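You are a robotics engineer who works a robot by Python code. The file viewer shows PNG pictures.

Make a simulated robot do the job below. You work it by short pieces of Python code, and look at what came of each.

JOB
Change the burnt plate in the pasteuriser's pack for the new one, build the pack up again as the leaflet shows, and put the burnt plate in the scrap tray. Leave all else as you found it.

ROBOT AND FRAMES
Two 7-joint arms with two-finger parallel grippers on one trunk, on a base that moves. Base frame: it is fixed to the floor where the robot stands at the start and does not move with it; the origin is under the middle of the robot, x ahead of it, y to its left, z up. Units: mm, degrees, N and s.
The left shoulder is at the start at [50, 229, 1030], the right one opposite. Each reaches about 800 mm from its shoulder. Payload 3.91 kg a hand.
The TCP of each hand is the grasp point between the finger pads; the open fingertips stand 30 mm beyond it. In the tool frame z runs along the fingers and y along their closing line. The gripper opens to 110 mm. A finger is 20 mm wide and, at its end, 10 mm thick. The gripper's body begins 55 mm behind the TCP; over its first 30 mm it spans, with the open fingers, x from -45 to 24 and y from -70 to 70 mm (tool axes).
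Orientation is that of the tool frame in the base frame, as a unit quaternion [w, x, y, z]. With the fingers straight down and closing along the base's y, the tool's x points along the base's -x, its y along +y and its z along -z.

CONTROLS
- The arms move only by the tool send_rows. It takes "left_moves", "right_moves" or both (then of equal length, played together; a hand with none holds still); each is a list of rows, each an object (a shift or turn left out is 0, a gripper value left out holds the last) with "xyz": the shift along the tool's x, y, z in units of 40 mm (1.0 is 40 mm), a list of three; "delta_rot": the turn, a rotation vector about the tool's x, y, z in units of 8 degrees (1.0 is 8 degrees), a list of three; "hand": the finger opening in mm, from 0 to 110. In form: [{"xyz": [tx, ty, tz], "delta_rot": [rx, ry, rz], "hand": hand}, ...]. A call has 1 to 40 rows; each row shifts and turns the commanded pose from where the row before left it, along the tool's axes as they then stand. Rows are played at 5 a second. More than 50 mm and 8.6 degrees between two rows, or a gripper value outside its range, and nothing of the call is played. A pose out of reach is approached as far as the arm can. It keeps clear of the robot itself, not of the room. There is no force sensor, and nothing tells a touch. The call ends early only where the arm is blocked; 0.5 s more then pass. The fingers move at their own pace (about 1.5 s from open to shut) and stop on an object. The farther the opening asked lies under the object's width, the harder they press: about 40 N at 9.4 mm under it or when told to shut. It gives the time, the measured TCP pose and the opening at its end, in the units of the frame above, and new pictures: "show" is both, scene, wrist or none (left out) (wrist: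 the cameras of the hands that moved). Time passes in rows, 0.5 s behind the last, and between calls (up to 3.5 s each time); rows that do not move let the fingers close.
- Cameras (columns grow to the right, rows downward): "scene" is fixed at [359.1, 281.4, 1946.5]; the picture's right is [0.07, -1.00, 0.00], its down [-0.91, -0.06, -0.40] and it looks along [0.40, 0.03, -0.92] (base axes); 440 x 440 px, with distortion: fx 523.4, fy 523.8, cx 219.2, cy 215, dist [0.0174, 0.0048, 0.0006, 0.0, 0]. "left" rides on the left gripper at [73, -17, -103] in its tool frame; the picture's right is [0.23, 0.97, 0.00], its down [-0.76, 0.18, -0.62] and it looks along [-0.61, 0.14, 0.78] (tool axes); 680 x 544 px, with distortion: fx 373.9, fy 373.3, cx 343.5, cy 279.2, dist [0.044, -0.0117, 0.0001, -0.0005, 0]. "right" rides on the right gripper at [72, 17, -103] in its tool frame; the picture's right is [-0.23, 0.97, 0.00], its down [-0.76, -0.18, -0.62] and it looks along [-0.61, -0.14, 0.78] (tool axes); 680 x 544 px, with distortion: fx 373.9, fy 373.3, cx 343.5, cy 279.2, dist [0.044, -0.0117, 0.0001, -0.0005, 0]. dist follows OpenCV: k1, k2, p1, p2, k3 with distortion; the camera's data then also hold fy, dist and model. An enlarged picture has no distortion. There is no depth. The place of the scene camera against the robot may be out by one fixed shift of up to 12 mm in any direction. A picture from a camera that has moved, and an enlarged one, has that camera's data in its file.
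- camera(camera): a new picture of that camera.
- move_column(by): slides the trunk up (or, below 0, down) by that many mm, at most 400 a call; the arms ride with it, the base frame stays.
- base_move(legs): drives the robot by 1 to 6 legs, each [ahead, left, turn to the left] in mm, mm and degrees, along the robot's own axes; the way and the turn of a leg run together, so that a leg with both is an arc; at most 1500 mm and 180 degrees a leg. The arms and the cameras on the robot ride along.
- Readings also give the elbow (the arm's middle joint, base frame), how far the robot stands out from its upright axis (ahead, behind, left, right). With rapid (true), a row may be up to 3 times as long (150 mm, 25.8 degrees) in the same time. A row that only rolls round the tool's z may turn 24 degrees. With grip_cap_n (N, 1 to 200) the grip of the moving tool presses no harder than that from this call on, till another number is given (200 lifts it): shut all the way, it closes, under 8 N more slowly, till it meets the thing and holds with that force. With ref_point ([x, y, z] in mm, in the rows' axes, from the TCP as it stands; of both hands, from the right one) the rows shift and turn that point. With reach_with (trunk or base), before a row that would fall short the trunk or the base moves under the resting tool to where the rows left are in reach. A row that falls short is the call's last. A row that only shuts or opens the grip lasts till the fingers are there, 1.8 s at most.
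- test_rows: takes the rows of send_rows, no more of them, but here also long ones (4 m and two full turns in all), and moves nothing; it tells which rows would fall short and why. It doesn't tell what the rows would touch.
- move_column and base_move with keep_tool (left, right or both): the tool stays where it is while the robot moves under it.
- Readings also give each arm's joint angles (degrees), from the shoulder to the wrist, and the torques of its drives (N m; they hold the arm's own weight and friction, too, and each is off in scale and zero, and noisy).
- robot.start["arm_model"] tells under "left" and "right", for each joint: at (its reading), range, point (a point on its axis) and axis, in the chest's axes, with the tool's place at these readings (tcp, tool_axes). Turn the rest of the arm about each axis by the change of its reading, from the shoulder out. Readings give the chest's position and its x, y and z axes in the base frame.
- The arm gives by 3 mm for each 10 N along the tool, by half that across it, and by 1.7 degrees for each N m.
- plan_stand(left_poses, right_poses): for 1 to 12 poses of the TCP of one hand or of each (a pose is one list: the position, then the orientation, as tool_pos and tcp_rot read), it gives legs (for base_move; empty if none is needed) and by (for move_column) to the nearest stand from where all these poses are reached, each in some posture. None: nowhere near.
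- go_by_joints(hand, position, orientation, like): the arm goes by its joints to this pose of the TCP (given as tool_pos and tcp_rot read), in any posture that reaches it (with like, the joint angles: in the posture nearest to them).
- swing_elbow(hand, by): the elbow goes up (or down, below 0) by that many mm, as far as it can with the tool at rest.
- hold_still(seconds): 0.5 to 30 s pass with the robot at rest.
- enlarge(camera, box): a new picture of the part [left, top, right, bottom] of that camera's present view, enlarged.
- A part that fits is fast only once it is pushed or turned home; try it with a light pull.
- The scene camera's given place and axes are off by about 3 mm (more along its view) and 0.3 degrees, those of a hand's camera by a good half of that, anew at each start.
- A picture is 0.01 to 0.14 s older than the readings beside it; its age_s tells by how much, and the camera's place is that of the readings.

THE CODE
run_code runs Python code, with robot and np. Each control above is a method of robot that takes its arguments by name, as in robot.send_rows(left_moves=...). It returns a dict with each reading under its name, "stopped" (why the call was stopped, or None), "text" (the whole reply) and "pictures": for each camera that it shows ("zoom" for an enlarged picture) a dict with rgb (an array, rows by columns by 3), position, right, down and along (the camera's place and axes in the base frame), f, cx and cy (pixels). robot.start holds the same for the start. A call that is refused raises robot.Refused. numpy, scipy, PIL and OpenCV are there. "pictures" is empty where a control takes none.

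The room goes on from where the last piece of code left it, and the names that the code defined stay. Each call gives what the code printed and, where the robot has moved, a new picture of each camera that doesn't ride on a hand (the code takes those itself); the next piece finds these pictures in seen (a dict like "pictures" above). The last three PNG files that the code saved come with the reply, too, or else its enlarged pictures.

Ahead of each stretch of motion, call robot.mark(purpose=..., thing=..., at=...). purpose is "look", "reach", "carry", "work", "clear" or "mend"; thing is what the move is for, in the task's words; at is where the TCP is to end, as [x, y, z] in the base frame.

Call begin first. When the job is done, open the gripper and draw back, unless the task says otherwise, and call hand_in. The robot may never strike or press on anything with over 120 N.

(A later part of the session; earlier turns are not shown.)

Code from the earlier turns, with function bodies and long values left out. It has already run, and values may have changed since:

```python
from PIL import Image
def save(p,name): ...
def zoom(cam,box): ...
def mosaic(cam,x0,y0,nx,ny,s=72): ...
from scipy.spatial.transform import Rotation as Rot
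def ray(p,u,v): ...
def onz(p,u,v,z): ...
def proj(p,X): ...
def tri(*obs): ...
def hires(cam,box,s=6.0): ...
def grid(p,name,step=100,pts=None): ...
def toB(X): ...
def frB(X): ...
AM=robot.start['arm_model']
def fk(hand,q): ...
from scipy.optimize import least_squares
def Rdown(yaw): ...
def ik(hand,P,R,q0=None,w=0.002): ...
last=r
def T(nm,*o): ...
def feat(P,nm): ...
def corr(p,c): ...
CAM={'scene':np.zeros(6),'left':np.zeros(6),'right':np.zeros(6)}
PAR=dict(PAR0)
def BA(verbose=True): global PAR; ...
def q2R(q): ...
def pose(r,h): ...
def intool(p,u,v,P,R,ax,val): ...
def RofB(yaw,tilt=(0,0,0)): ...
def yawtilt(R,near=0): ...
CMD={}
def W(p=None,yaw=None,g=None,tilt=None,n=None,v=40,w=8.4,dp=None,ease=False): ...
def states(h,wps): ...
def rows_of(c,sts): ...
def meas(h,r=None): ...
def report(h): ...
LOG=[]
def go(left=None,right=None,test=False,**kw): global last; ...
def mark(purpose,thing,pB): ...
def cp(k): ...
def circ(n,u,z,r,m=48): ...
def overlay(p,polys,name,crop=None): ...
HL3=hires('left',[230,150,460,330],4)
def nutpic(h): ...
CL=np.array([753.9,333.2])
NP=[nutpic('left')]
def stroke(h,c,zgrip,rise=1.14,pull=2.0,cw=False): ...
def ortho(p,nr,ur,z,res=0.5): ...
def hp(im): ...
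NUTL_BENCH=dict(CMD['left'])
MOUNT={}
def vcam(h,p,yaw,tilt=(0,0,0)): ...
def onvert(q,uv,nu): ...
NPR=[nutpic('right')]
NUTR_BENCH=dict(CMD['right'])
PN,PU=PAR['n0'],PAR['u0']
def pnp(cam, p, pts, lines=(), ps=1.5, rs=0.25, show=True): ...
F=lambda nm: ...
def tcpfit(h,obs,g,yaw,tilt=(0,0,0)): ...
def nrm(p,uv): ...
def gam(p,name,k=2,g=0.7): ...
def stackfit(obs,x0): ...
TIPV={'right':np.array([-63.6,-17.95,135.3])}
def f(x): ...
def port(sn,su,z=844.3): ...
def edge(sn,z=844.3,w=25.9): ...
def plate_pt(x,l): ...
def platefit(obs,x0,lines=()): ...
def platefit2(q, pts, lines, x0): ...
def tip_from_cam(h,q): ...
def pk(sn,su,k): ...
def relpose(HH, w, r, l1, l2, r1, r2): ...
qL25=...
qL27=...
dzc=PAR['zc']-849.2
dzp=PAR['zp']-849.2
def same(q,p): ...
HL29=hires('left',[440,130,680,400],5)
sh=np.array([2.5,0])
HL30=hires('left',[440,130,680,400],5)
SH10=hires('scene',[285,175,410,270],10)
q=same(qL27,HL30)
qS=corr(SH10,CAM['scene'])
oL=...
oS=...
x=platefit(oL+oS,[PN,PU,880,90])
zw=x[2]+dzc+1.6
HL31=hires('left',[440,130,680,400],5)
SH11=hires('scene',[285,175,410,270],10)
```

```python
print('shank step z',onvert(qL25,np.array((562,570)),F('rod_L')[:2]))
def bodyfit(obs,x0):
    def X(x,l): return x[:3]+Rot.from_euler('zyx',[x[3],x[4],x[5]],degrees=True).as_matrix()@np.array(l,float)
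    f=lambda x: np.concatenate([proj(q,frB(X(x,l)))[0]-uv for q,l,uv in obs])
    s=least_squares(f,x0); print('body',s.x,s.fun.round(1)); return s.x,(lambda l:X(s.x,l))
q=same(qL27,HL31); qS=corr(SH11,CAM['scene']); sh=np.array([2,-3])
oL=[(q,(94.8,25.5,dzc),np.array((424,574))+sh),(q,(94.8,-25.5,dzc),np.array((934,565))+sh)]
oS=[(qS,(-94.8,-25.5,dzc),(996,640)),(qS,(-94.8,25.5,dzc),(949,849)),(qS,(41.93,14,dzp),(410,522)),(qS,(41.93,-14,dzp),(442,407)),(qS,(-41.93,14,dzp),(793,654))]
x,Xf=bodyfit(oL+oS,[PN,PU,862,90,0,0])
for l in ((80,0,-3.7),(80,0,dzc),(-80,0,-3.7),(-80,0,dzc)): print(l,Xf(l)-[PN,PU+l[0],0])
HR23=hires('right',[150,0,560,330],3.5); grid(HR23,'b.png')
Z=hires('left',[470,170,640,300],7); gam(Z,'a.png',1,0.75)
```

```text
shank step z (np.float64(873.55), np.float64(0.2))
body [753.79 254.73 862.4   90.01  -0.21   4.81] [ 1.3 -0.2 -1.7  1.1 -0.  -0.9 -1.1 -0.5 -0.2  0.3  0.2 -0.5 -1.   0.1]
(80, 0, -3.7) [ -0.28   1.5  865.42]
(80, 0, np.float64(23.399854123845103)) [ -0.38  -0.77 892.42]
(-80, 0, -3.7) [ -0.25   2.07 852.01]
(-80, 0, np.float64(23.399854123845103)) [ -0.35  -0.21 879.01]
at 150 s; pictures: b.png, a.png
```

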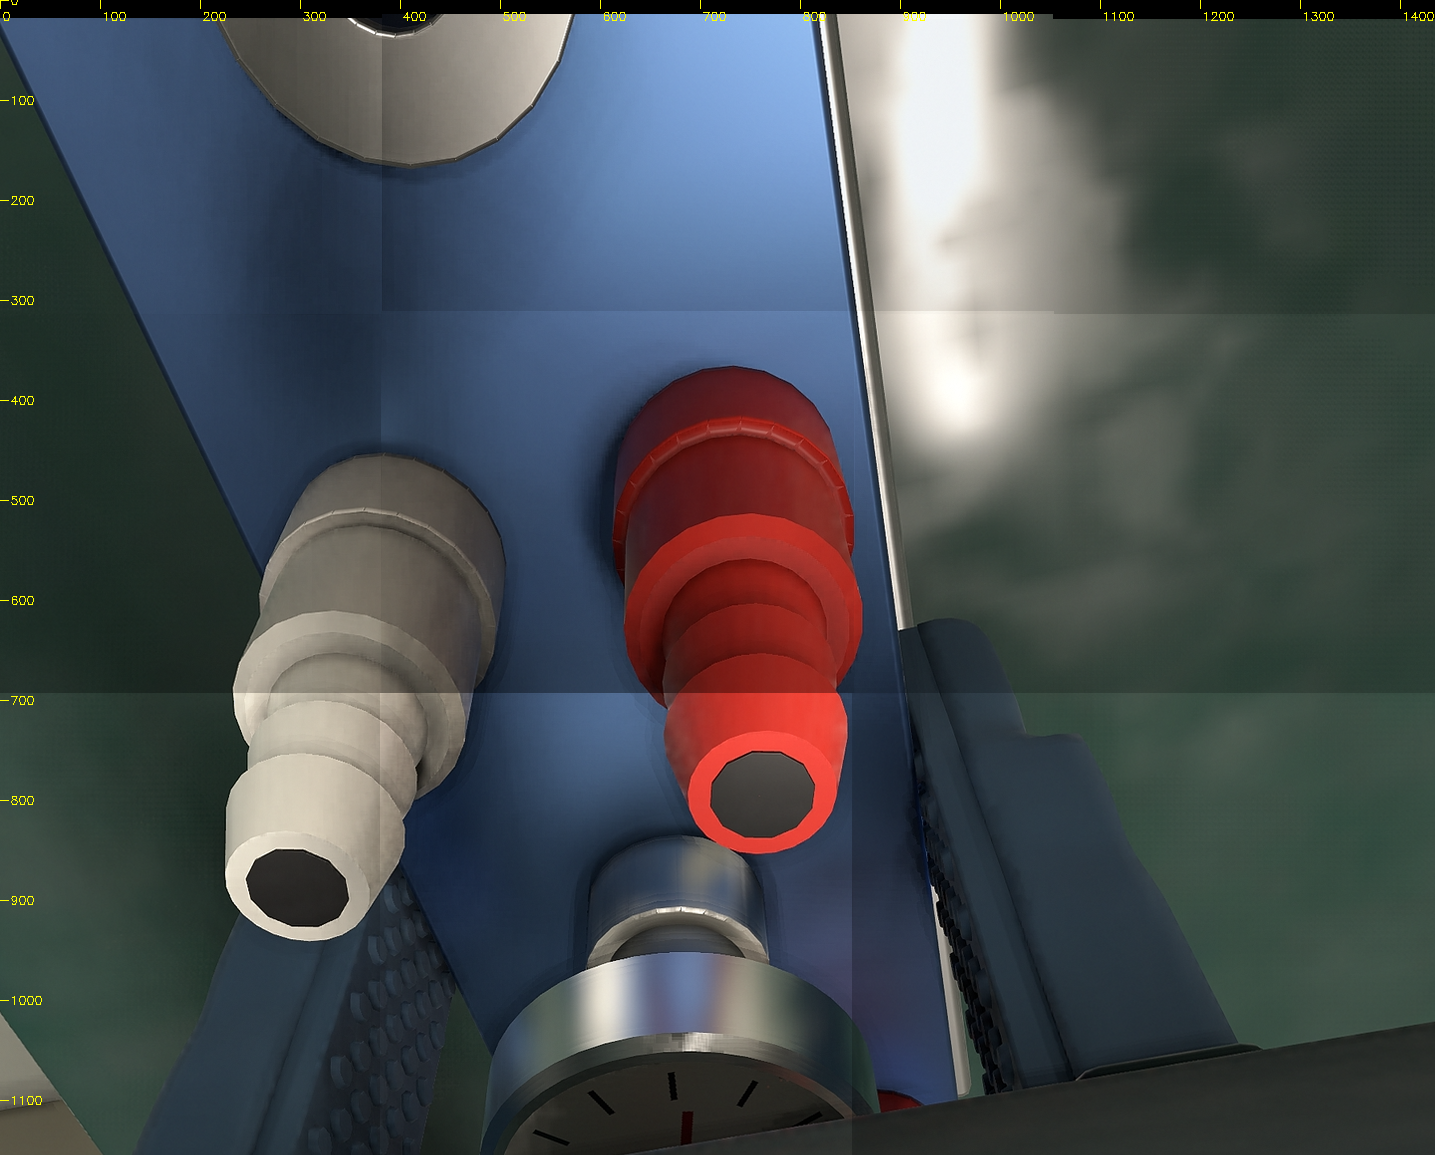

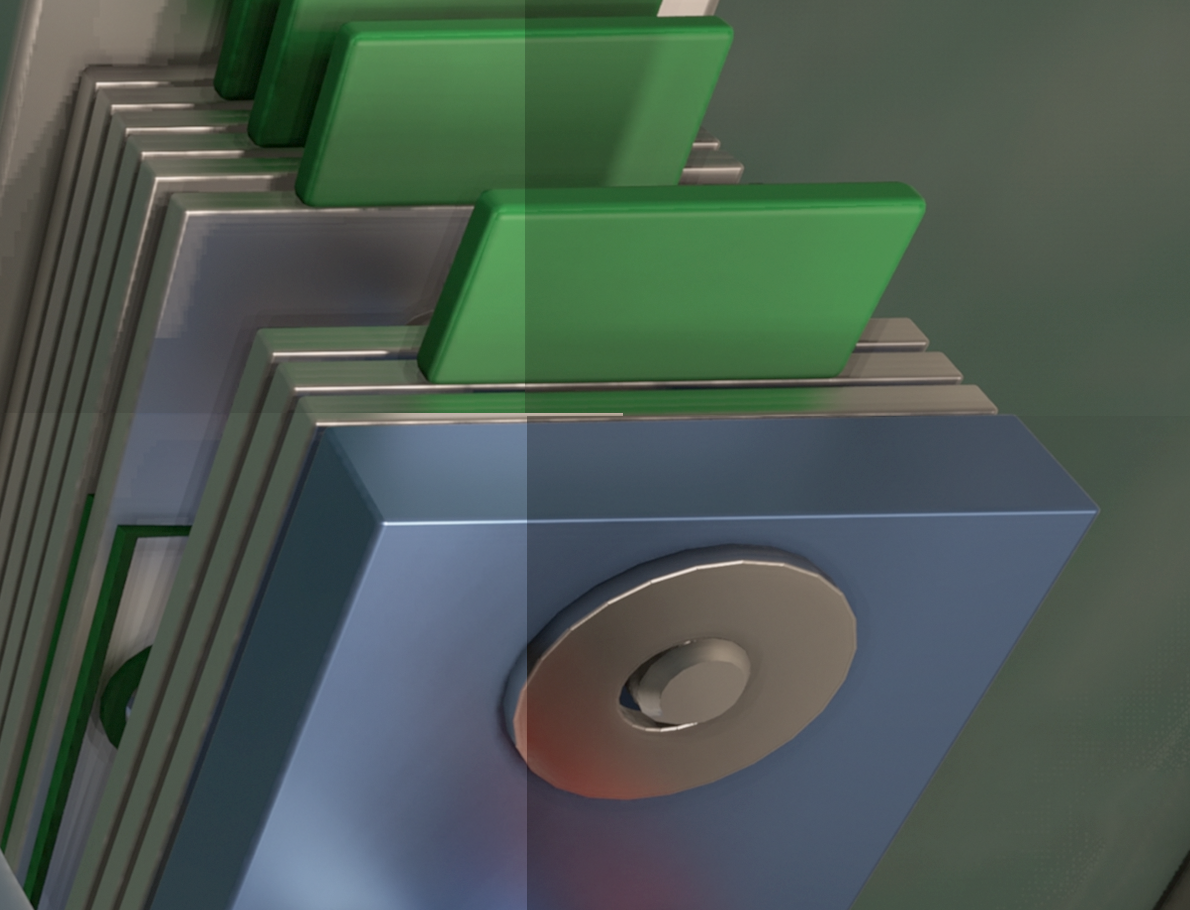

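```python
def jac(hand,q,off=30):
    m=AM[hand]; R=np.eye(3); t=np.zeros(3); ax=[];pt=[]
    for i in range(7):
        a=np.array(m['axis'][i]);a=a/np.linalg.norm(a); p=np.array(m['point'][i])
        pt.append(R@p+t); ax.append(R@a)
        Ri=Rot.from_rotvec(a*np.radians(q[i]-m['at'][i])).as_matrix(); t=t+R@(p-Ri@p); R=R@Ri
    P=R@np.array(m['tcp'])+t+[0,0,-off]
    return np.array([np.r_[np.cross(a,(P-p)/1000),a] for a,p in zip(ax,pt)])
def wrench(h,r,ref):
    J=jac(h,r[h+'_joint angles'],20); d=np.array(r[h+'_joint torques'])-ref
    w=1/np.array([.5,.5,.5,.5,.07,.07,.05]); pri=np.diag([1/30,1/30,1/30,1/.3,1/.3,1/.5])
    return np.linalg.lstsq(np.r_[-J*w[:,None],pri],np.r_[d*w,np.zeros(6)],rcond=None)[0]
ref=np.array([13.1,1.2,5.45,-4.5,0,-0.05,-0.02])
for r in LOG[-5:]: print(r['time'],wrench('right',r,ref))
```

```text
145.9 [-0.67  0.    0.15 -0.05 -0.05  0.04]
146.7 [-0.62 -0.47 -0.35  0.11 -0.19  0.03]
147.8 [ 2.42  0.54  0.23 -0.1  -0.08 -0.07]
149.0 [ 2.5  -0.24  7.12 -0.1   0.05 -0.1 ]
150.5 [ 3.86  1.62  0.51 -0.21  0.15 -0.19]
at 150 s; pictures: none, as the robot has not moved
```

```python
go(right=[W(dp=[0.9,0.1,-1],yaw=CMD['right']['yaw']-0.3),W(dp=[0,0,-9],v=2.3)])
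print(wrench('right',last,ref-[0,0.4,0,-0.8,0,0,0]))
HL32=hires('left',[440,130,680,400],5); grid(HL32,'a.png')
SH12=hires('scene',[285,175,410,270],10); grid(SH12,'b.png')
```

```text
right t=152.0 p=[752.26 256.51 888.  ] err=[-1.9   2.35  2.  ] yaw=-89.7(+0.4) tilt=[-0.66  0.07] g=51.7 q=[116.4, 12.7, -109.5, 103.0, -66.8, 73.2, -8.4] tq=[11.97, 0.85, 4.45, -4.19, 0.27, -0.02, -0.06]
[-0.59  0.42  2.26 -0.09 -0.39 -0.02]
at 152 s; pictures: scene, a.png, b.png
```

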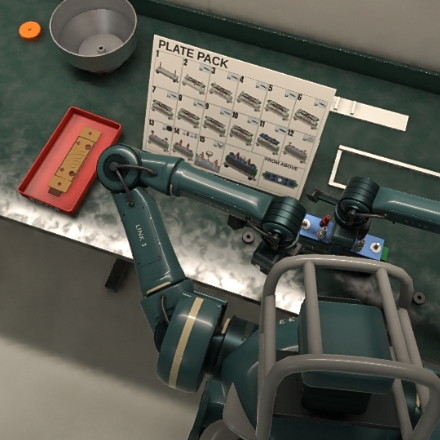

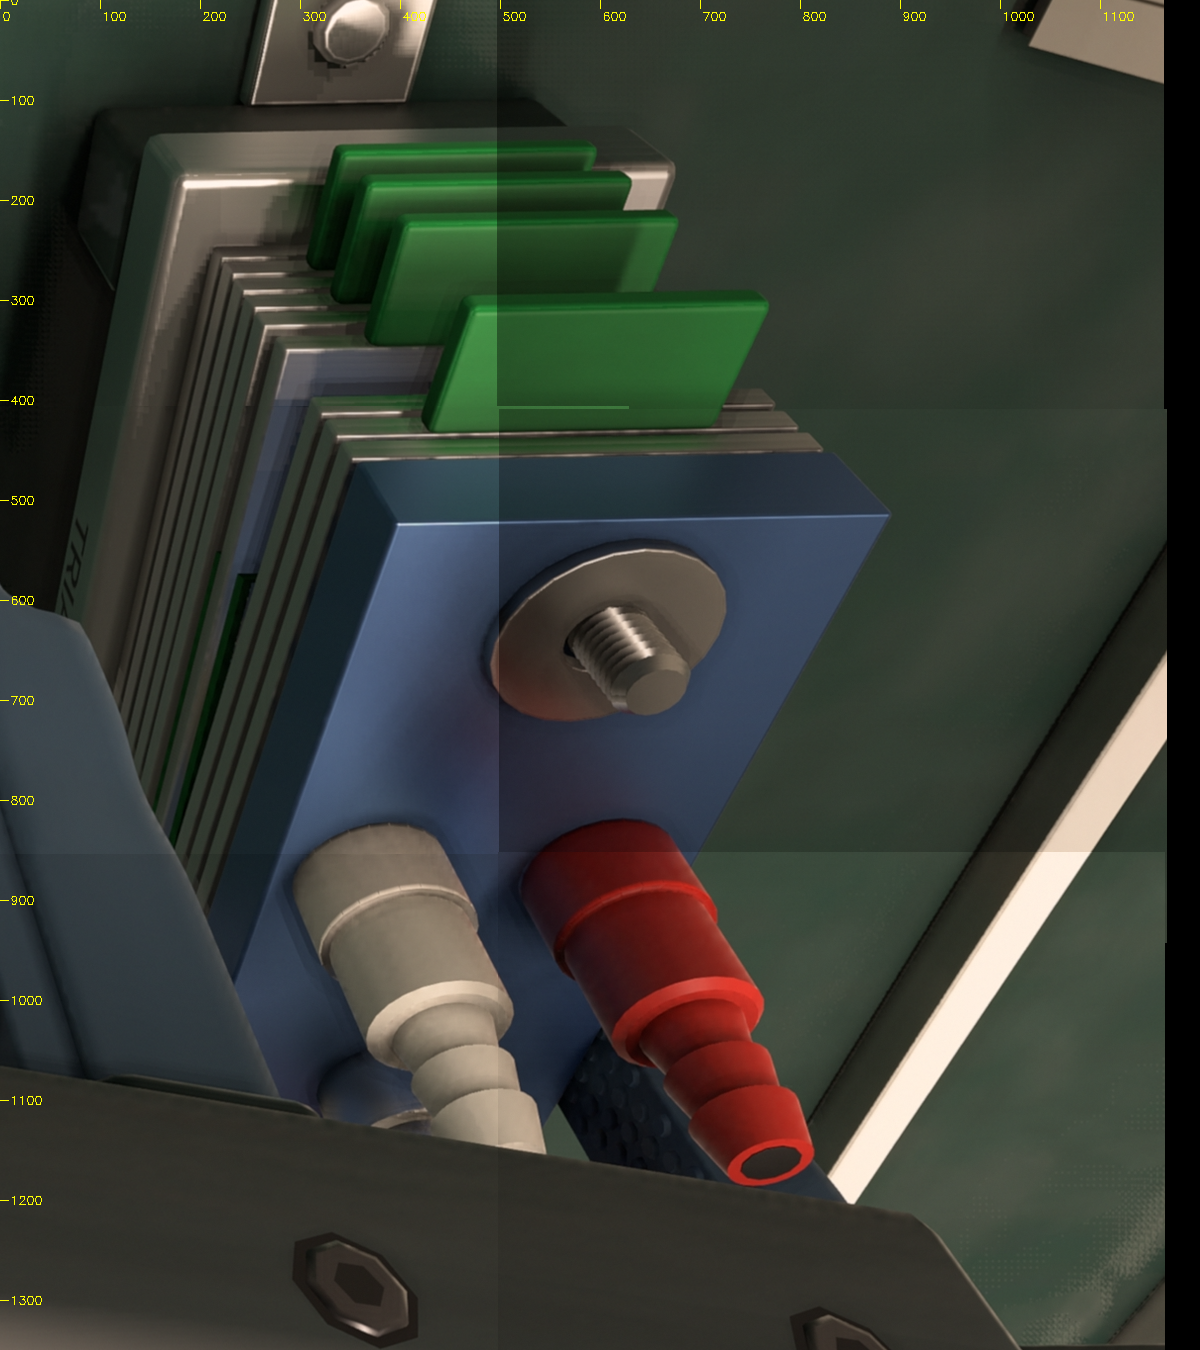

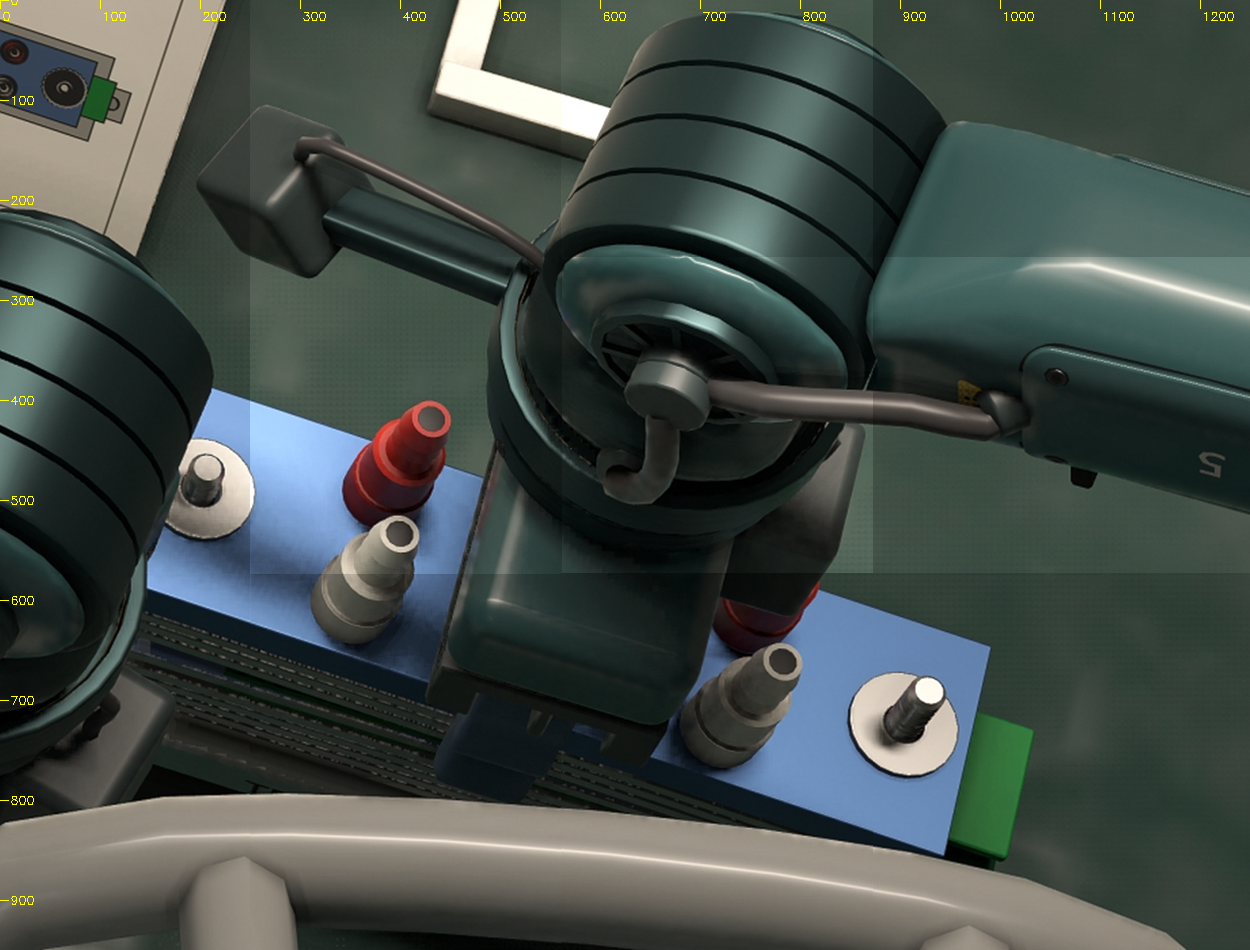

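```python
go(right=[W(dp=[0.2,0,-7],v=1.8),W(n=1)])
print(wrench('right',last,ref-[0,0.4,0,-0.8,0,0,0]))
HL33=hires('left',[440,130,680,400],5); grid(HL33,'a.png')
SH13=hires('scene',[285,175,410,270],10); grid(SH13,'b.png')
```

```text
right t=153.1 p=[753.73 256.08 881.3 ] err=[-0.64  1.92  2.3 ] yaw=-89.8(+0.3) tilt=[-0.73 -0.02] g=51.7 q=[115.9, 12.4, -110.0, 103.1, -67.4, 72.7, -8.0] tq=[11.31, 0.78, 3.95, -1.21, 0.58, -0.04, -0.01]
[ 3.49  1.65  4.87 -0.38  0.12  0.01]
at 153 s; pictures: scene, a.png, b.png
```

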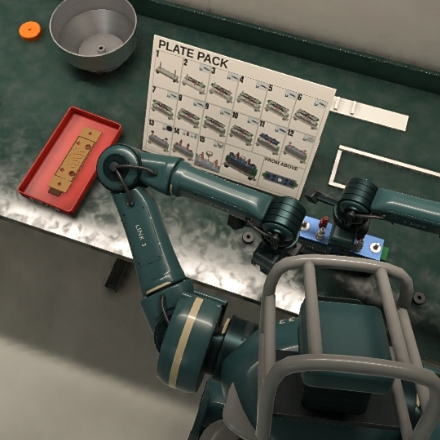

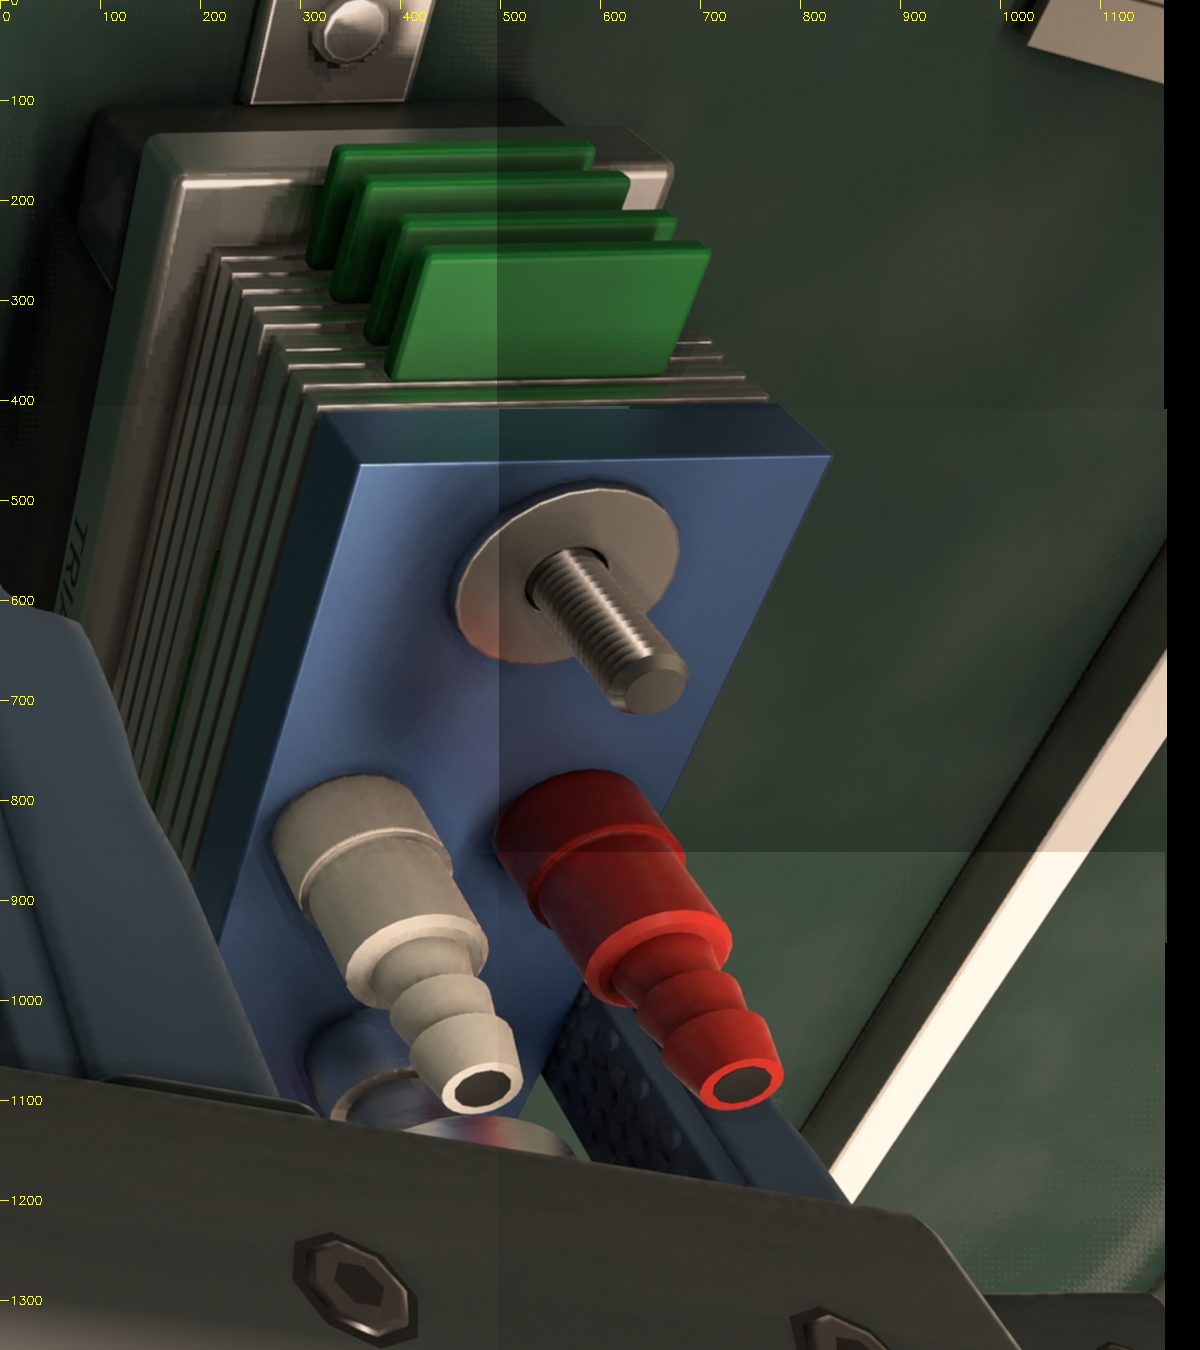

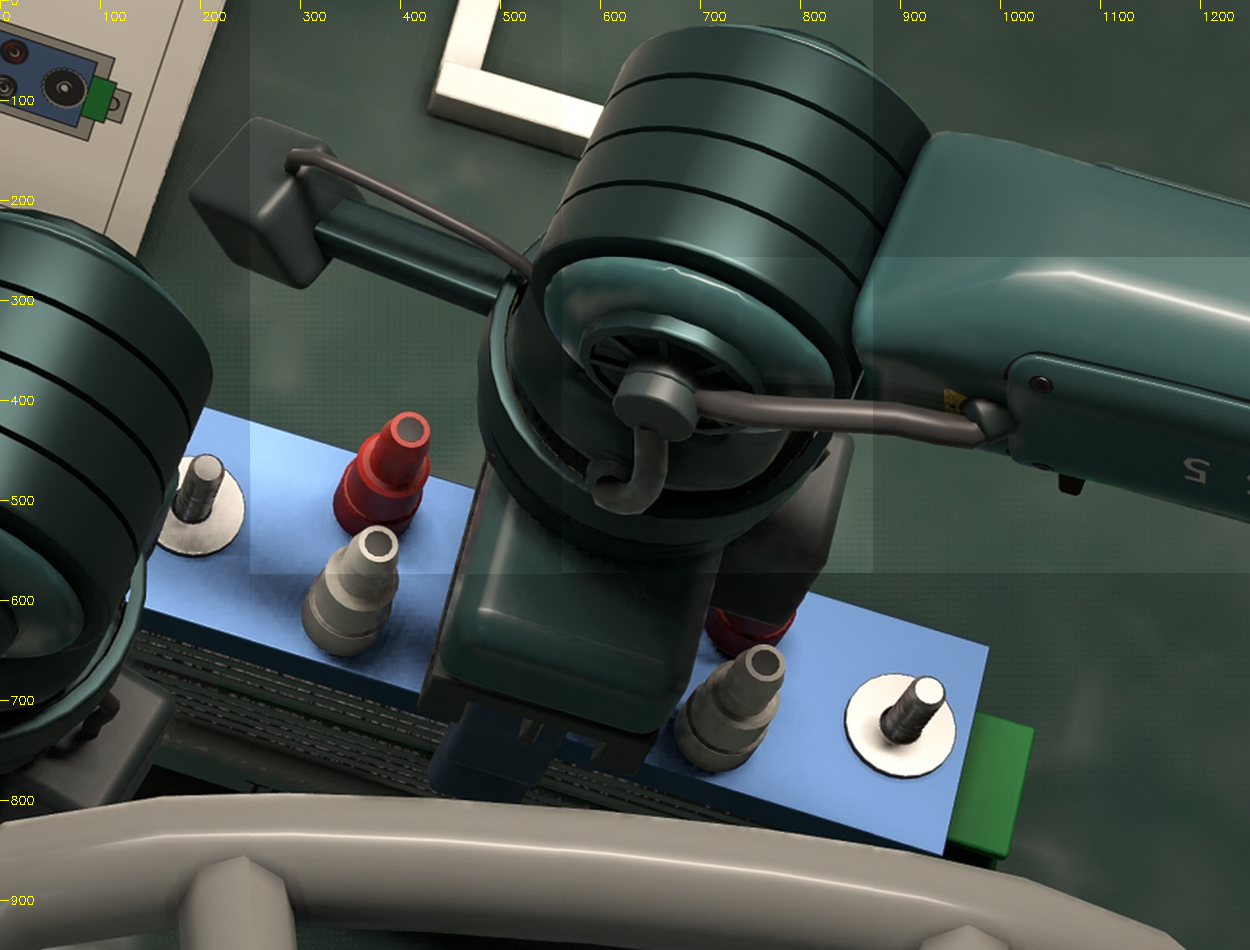

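```python
mark('clear','cover and three plates',[PN,PU,965])
go(right=[W(g=64),W(n=1)])
HL34=hires('left',[440,130,680,400],5); grid(HL34,'a.png')
SH14=hires('scene',[285,175,410,270],10); grid(SH14,'b.png')
H0b=warp=None
```

```text
right t=154.3 p=[751.4 257.  878.7] err=[-2.96  2.85 -0.3 ] yaw=-89.9(+0.2) tilt=[-0.09  0.07] g=63.7 q=[115.7, 12.8, -110.0, 103.6, -67.7, 71.9, -7.8] tq=[11.32, 1.09, 4.16, -2.76, -0.11, -0.09, 0.0]
at 154 s; pictures: scene, a.png, b.png
```

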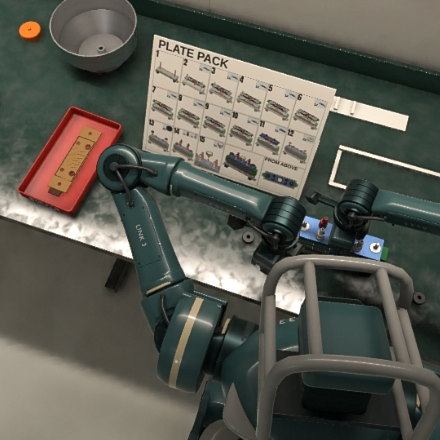

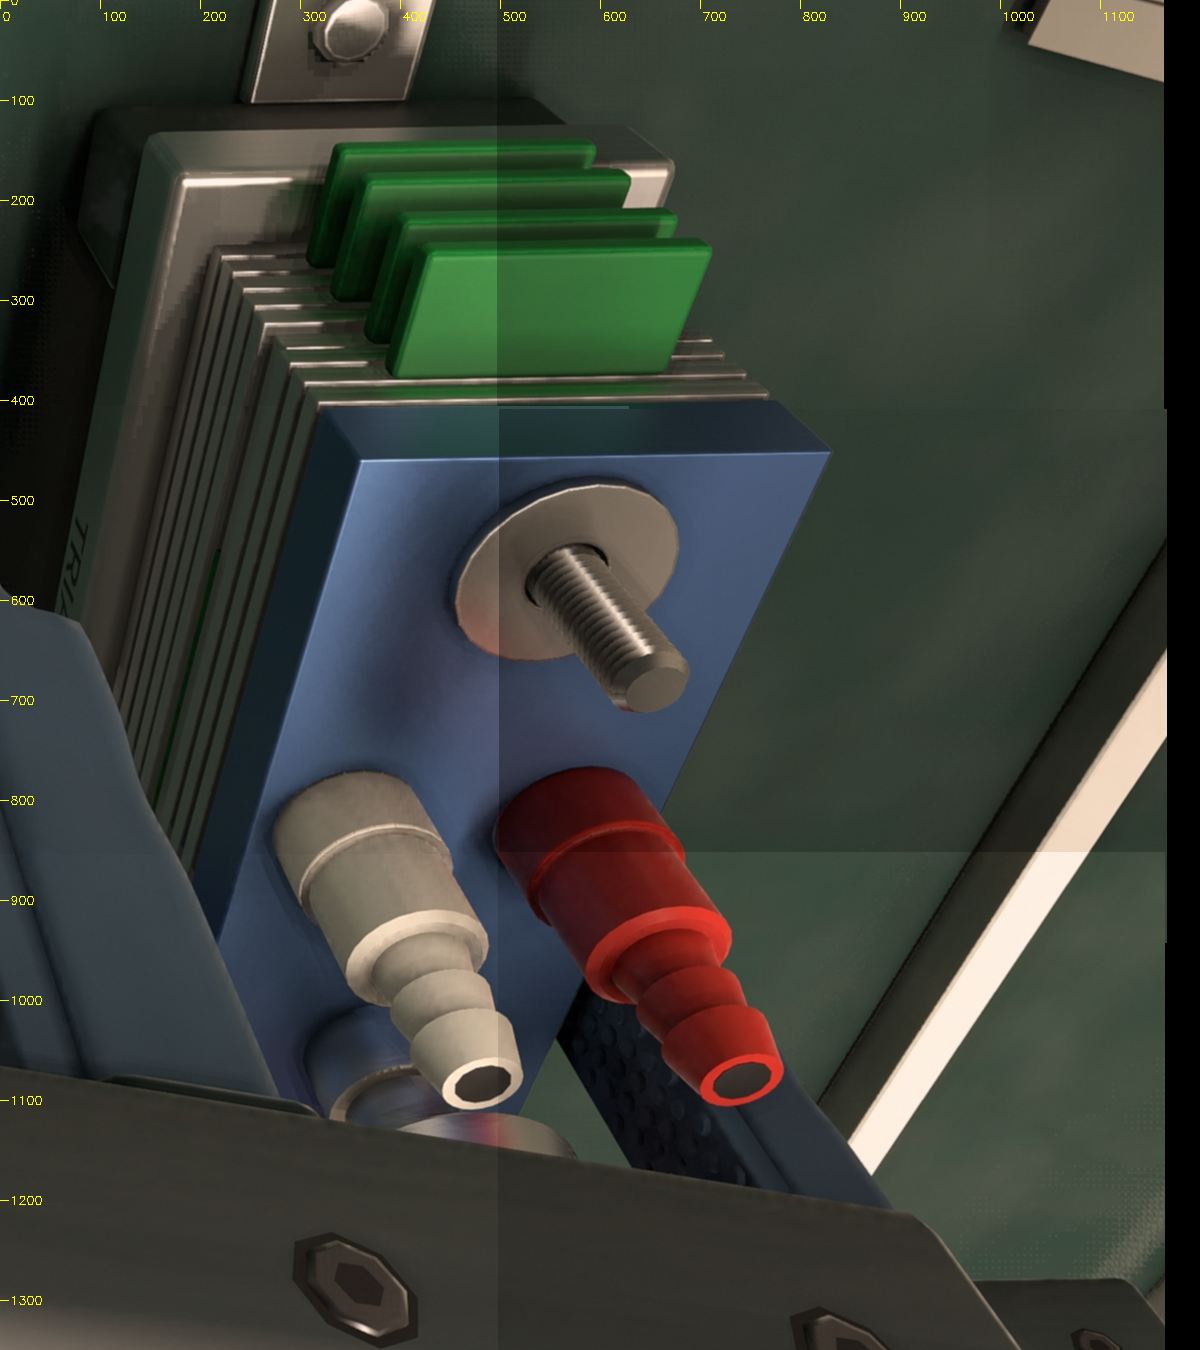

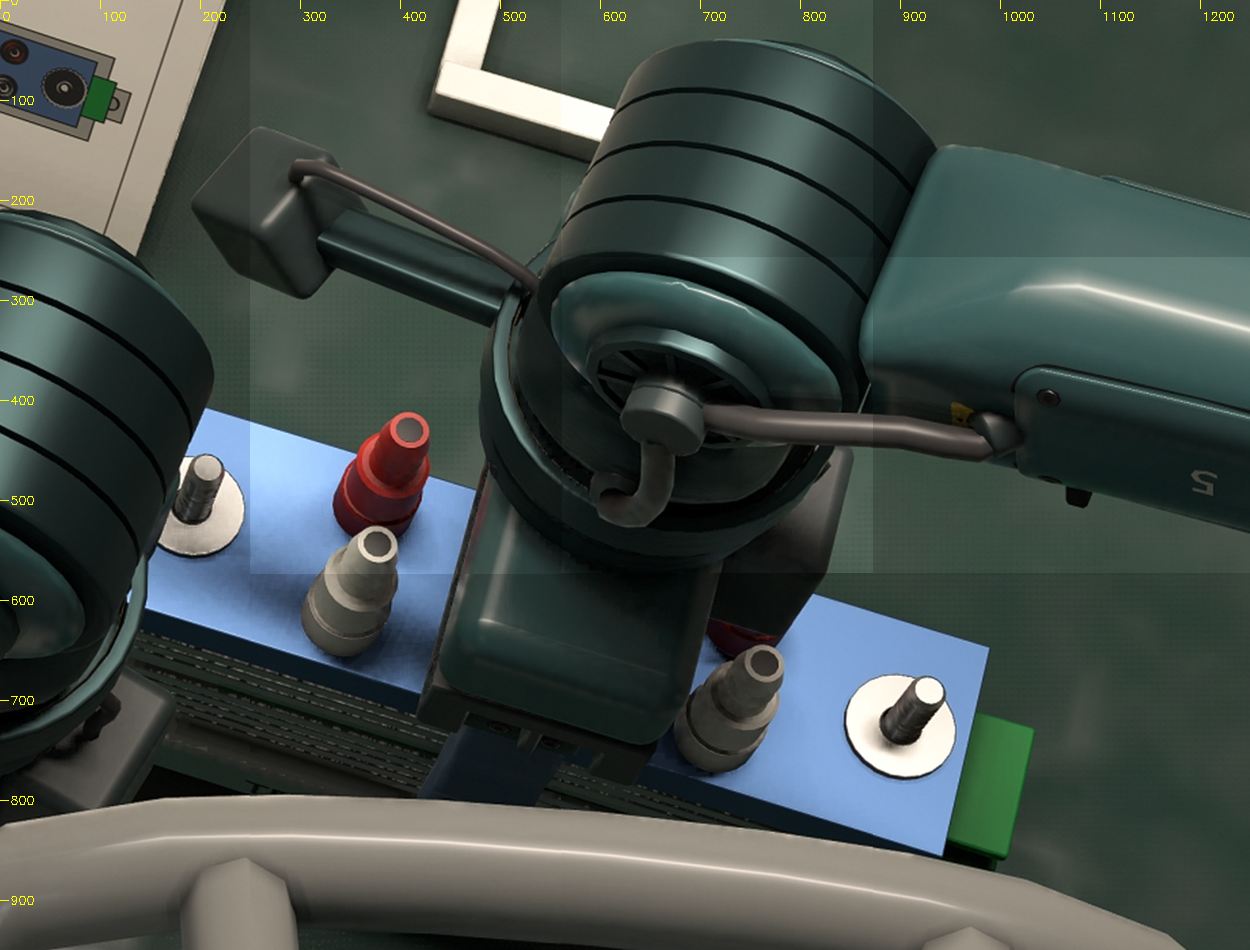

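```python
qL34=pnp('left',HL34,[(F('base_NL'),(184,178)),(F('base_FL'),(669,165)),(pk(-1,1,1),(222,257)),(pk(-1,1,3),(244,291)),(pk(-1,1,5),(267,324)),(F('rod_L'),(654,687)),(F('leaf'),(1030,44))],ps=2.5)
qS=corr(SH14,CAM['scene'])
oL=[(qL34,(94.8,25.5,0),(362,462)),(qL34,(94.8,-25.5,0),(831,452)),(qL34,(41.93,14,dzp-dzc),(482,1083)),(qL34,(41.93,-14,dzp-dzc),(741,1080))]
oS=[(qS,(-94.8,-25.5,0),(989,647)),(qS,(-94.8,25.5,0),(943,855)),(qS,(41.93,14,dzp-dzc),(377,545)),(qS,(41.93,-14,dzp-dzc),(409,430)),(qS,(-41.93,14,dzp-dzc),(764,663))]
x,Xf=bodyfit(oL+oS,[PN,PU,872,90,0,0]); print(x[:3]-[PN,PU,PAR['zc']])
A_=hires('scene',[232,222,266,254],10); B_=hires('scene',[402,282,436,314],10)
Image.fromarray(np.hstack([A_['rgb'],B_['rgb']])).save('a.png')
print(NUTL_BENCH,NUTR_BENCH)
```

```text
pnp left [-0.31 -0.27 -1.09  0.18 -0.26  0.15] res [ 0.6  1.9 -0.6  3.9 -1.  -1.2 -0.3 -3.   1.1 -1.6  0.2  1.3 -0.1 -0.9]
body [753.57 253.07 873.28  90.11  -0.19   0.11] [-1.2 -0.8  0.2 -0.   0.5  0.2  1.4 -0.   0.7 -0.5 -0.8  0.4  0.6  0.6
  0.6  1.1  0.2  1. ]
[-0.49 -0.18  0.68]
{'p': array([720. , 450. , 813.3]), 'yaw': np.float64(258.0), 'tilt': array([0., 0., 0.]), 'g': 0} {'p': array([705.,  40., 813.]), 'yaw': 56.0, 'tilt': array([0., 0., 0.]), 'g': 0}
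at 154 s; pictures: a.png
```

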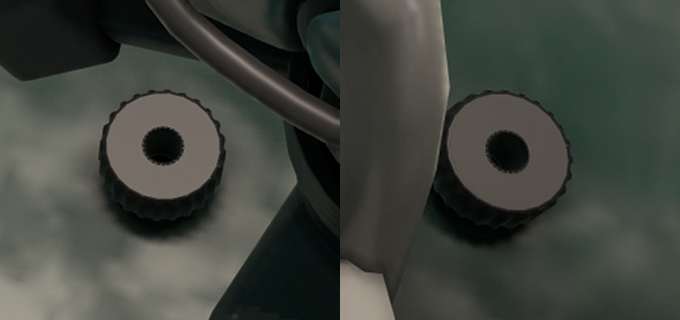

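```python
nl=toB(onz(corr(A_,CAM['scene']),163,146,792.1)); nr=toB(onz(corr(B_,CAM['scene']),167,151,792.1)); print(nl,nr)
wr=[W(dp=[0,0,25],v=25),W([PN,PU-5,965],v=32),W([735,130,962],yaw=-19,g=44),W([712,55,905],yaw=35),W([nr[0],nr[1]-1.5,838],yaw=56,v=30)]
wl=[W(n=10),W([700,435,905],yaw=258,v=25),W([nl[0],nl[1],838],v=20)]
go(left=wl,right=wr,test=True)
mark('reach','nuts',[nl[0],nl[1],813])
go(left=wl,right=wr)
HL35=hires('left',[260,130,430,300],4); HR24=hires('right',[255,130,425,300],4)
Image.fromarray(np.hstack([HL35['rgb'],HR24['rgb']])).save('a.png')
SH15=hires('scene',[272,200,398,285],10); grid(SH15,'b.png')
```

```text
[721.35 448.81 792.1 ] [705.72  40.03 792.1 ]
22 rows every row is in reach
left t=159.1 p=[722.05 448.19 839.9 ] err=[ 0.7  -0.61  1.9 ] yaw=258.0(-0.0) tilt=[-0.08  0.08] g=44.3 q=[93.2, 55.6, -94.5, 127.7, -89.5, 87.4, 150.3] tq=[11.42, 0.27, 4.62, -0.01, -0.12, 0.05, -0.11]
right t=159.1 p=[704.9   40.64 838.4 ] err=[-0.81  2.11  0.4 ] yaw=56.3(+0.3) tilt=[-0.07  0.09] g=43.9 q=[99.4, 60.3, -101.9, 131.3, -88.9, 84.2, -166.3] tq=[8.17, -0.62, 3.6, -0.04, -0.07, -0.11, 0.0]
at 159 s; pictures: scene, a.png, b.png
```

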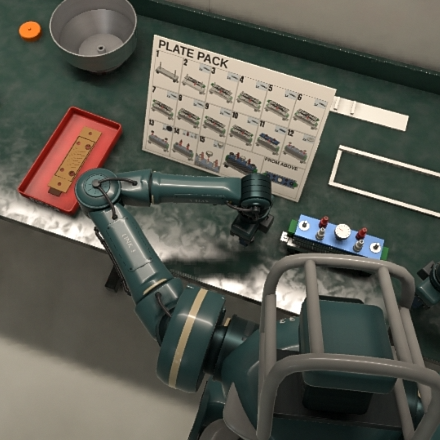

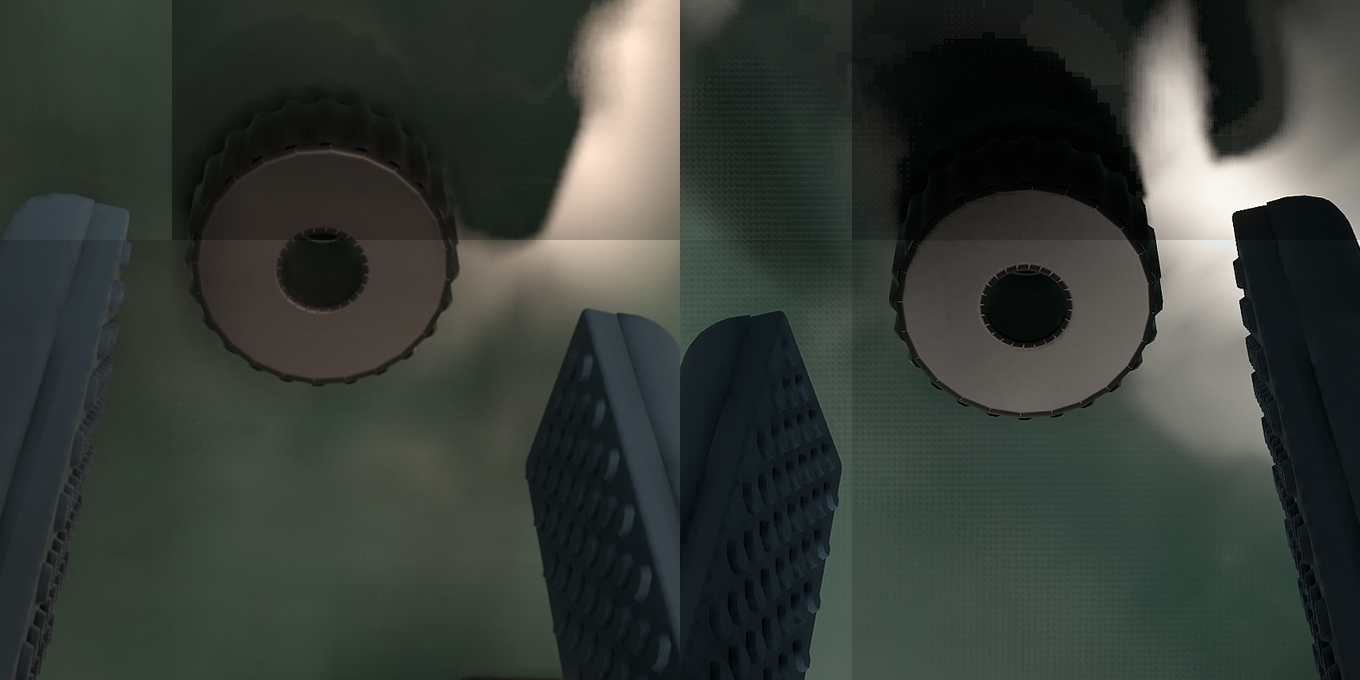

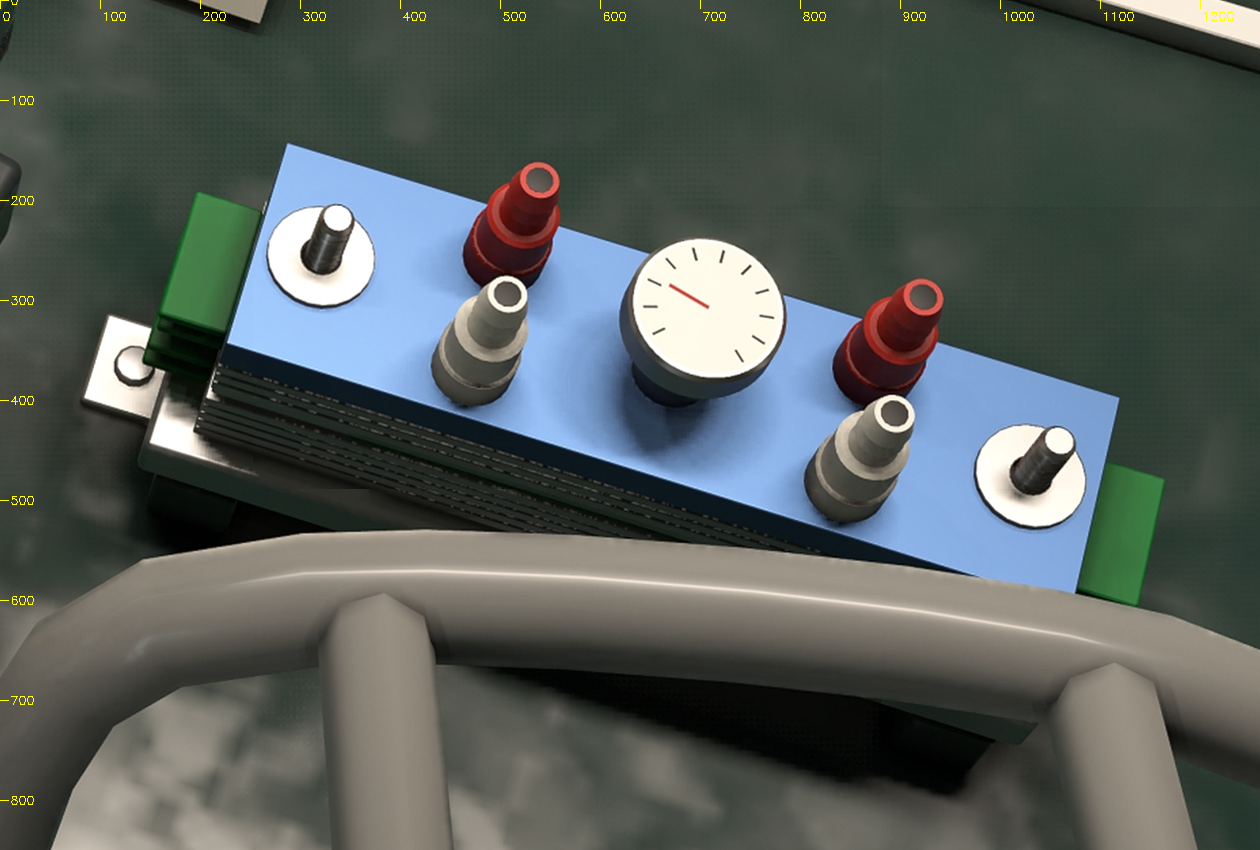

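```python
def camtool(h,p,uv,zt):
    # point in the fingertip-calibrated tool frame (tips at z=30) on the plane z=zt
    m=MOUNT[h]; n_=nrm(p,uv); d=m['along']+n_[0]*m['right']+n_[1]*m['down']; o=np.array([10,0,30.])-TIPV[h]
    k=(zt-o[2])/d[2]; return o+k*d,k
def nut_tool(h,p,uv,wpx,D):
    k=D*p['f']/wpx; m=MOUNT[h]; n_=nrm(p,uv); d=m['along']+n_[0]*m['right']+n_[1]*m['down']
    return np.array([10,0,30.])-TIPV[h]+k*d
for z in (17,18,19,20): print(z,camtool('left',NP[1],(333,215),z),camtool('right',NPR[0],(341,219),z))
DN=29.2
print(nut_tool('left',HL3,(461,333),304,DN),nut_tool('right',NPR[0],(341,219),451,DN))
a=nut_tool('left',HL35,(323,270),272,DN); b=nut_tool('right',HR24,(347,306),273,DN); print(a,b)
print(camtool('left',HL35,(323,270),838-2.5-792.1),camtool('right',HR24,(347,306),838-4-792.1))
```

```text
17 (array([ 1.69, -0.51, 17.  ]), np.float64(140.45353705629586)) (array([ 1.52,  0.  , 17.  ]), np.float64(141.92026048802086))
18 (array([ 1.11, -0.37, 18.  ]), np.float64(141.61247342416155)) (array([ 0.93, -0.15, 18.  ]), np.float64(143.0806878019049))
19 (array([ 0.52, -0.22, 19.  ]), np.float64(142.77140979202724)) (array([ 0.34, -0.29, 19.  ]), np.float64(144.24111511578897))
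20 (array([-0.07, -0.08, 20.  ]), np.float64(143.93034615989293)) (array([-0.25, -0.44, 20.  ]), np.float64(145.40154242967304))
[-0.75  0.04 19.1 ] [-0.45 -0.49 20.34]
[ 1.82 -2.46 43.18] [ 0.27  0.03 39.13]
(array([ 1.72, -2.44, 43.4 ]), np.float64(160.7983840945445)) (array([-1.14, -0.31, 41.9 ]), np.float64(163.03929056175943))
at 159 s; pictures: none, as the robot has not moved
```

```python
go(left=[W(dp=[-2.0,2.2,-17]),W(dp=[0,0,-6.8]),W(n=1),W(g=0)],right=[W(dp=[0.2,0.3,-15]),W(dp=[0,0,-6.2]),W(n=1),W(g=0)])
NQL=[nutpic('left')]; NQR=[nutpic('right')]
mark('carry','left nut',[CL[0],CL[1],916])
wl=[W(dp=[0,0,20]),W([725,440,915],v=35),W([742,385,958],yaw=262,v=35),W([CL[0],CL[1],960],yaw=264,v=25),W(n=1)]
wr=[W(dp=[0,0,20]),W([710,45,915],yaw=60,v=35),W([720,65,950],yaw=62,v=20)]
go(left=wl,right=wr)
HL36=hires('left',[220,40,480,310],4); grid(HL36,'a.png')
Image.fromarray(np.hstack([NQL[0]['rgb'],NQR[0]['rgb']]).astype(np.uint8)).save('b.png')
```

```text
left t=160.5 p=[718.57 449.94 814.9 ] err=[-0.78 -1.07  0.7 ] yaw=258.0(-0.0) tilt=[-0.08  0.08] g=28.4 q=[90.2, 56.1, -96.2, 128.1, -93.6, 85.1, 150.4] tq=[11.01, 0.46, 4.38, 0.38, -0.11, 0.12, -0.1]
right t=160.5 p=[705.33  39.82 816.  ] err=[-0.58  0.99 -0.8 ] yaw=56.1(+0.1) tilt=[-0.16  0.03] g=28.6 q=[96.4, 59.6, -103.5, 130.8, -92.6, 82.0, -165.6] tq=[8.88, -0.87, 4.13, -0.34, 0.04, -0.03, -0.03]
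left t=163.0 p=[754.56 334.64 963.8 ] err=[0.66 1.44 3.8 ] yaw=263.9(-0.1) tilt=[-0.06 -0.25] g=28.4 q=[105.8, 30.8, -85.9, 109.6, -73.3, 96.7, 164.6] tq=[13.09, 0.76, 5.25, -1.09, -0.24, 0.0, -0.11]
right t=163.0 p=[718.91  66.52 949.5 ] err=[-1.09  1.52 -0.5 ] yaw=62.1(+0.1) tilt=[-0.02 -0.16] g=28.6 q=[110.0, 53.0, -91.1, 124.0, -71.7, 95.5, -170.7] tq=[9.11, -0.92, 4.08, -2.47, -0.01, -0.02, 0.0]
at 163 s; pictures: scene, a.png, b.png
```

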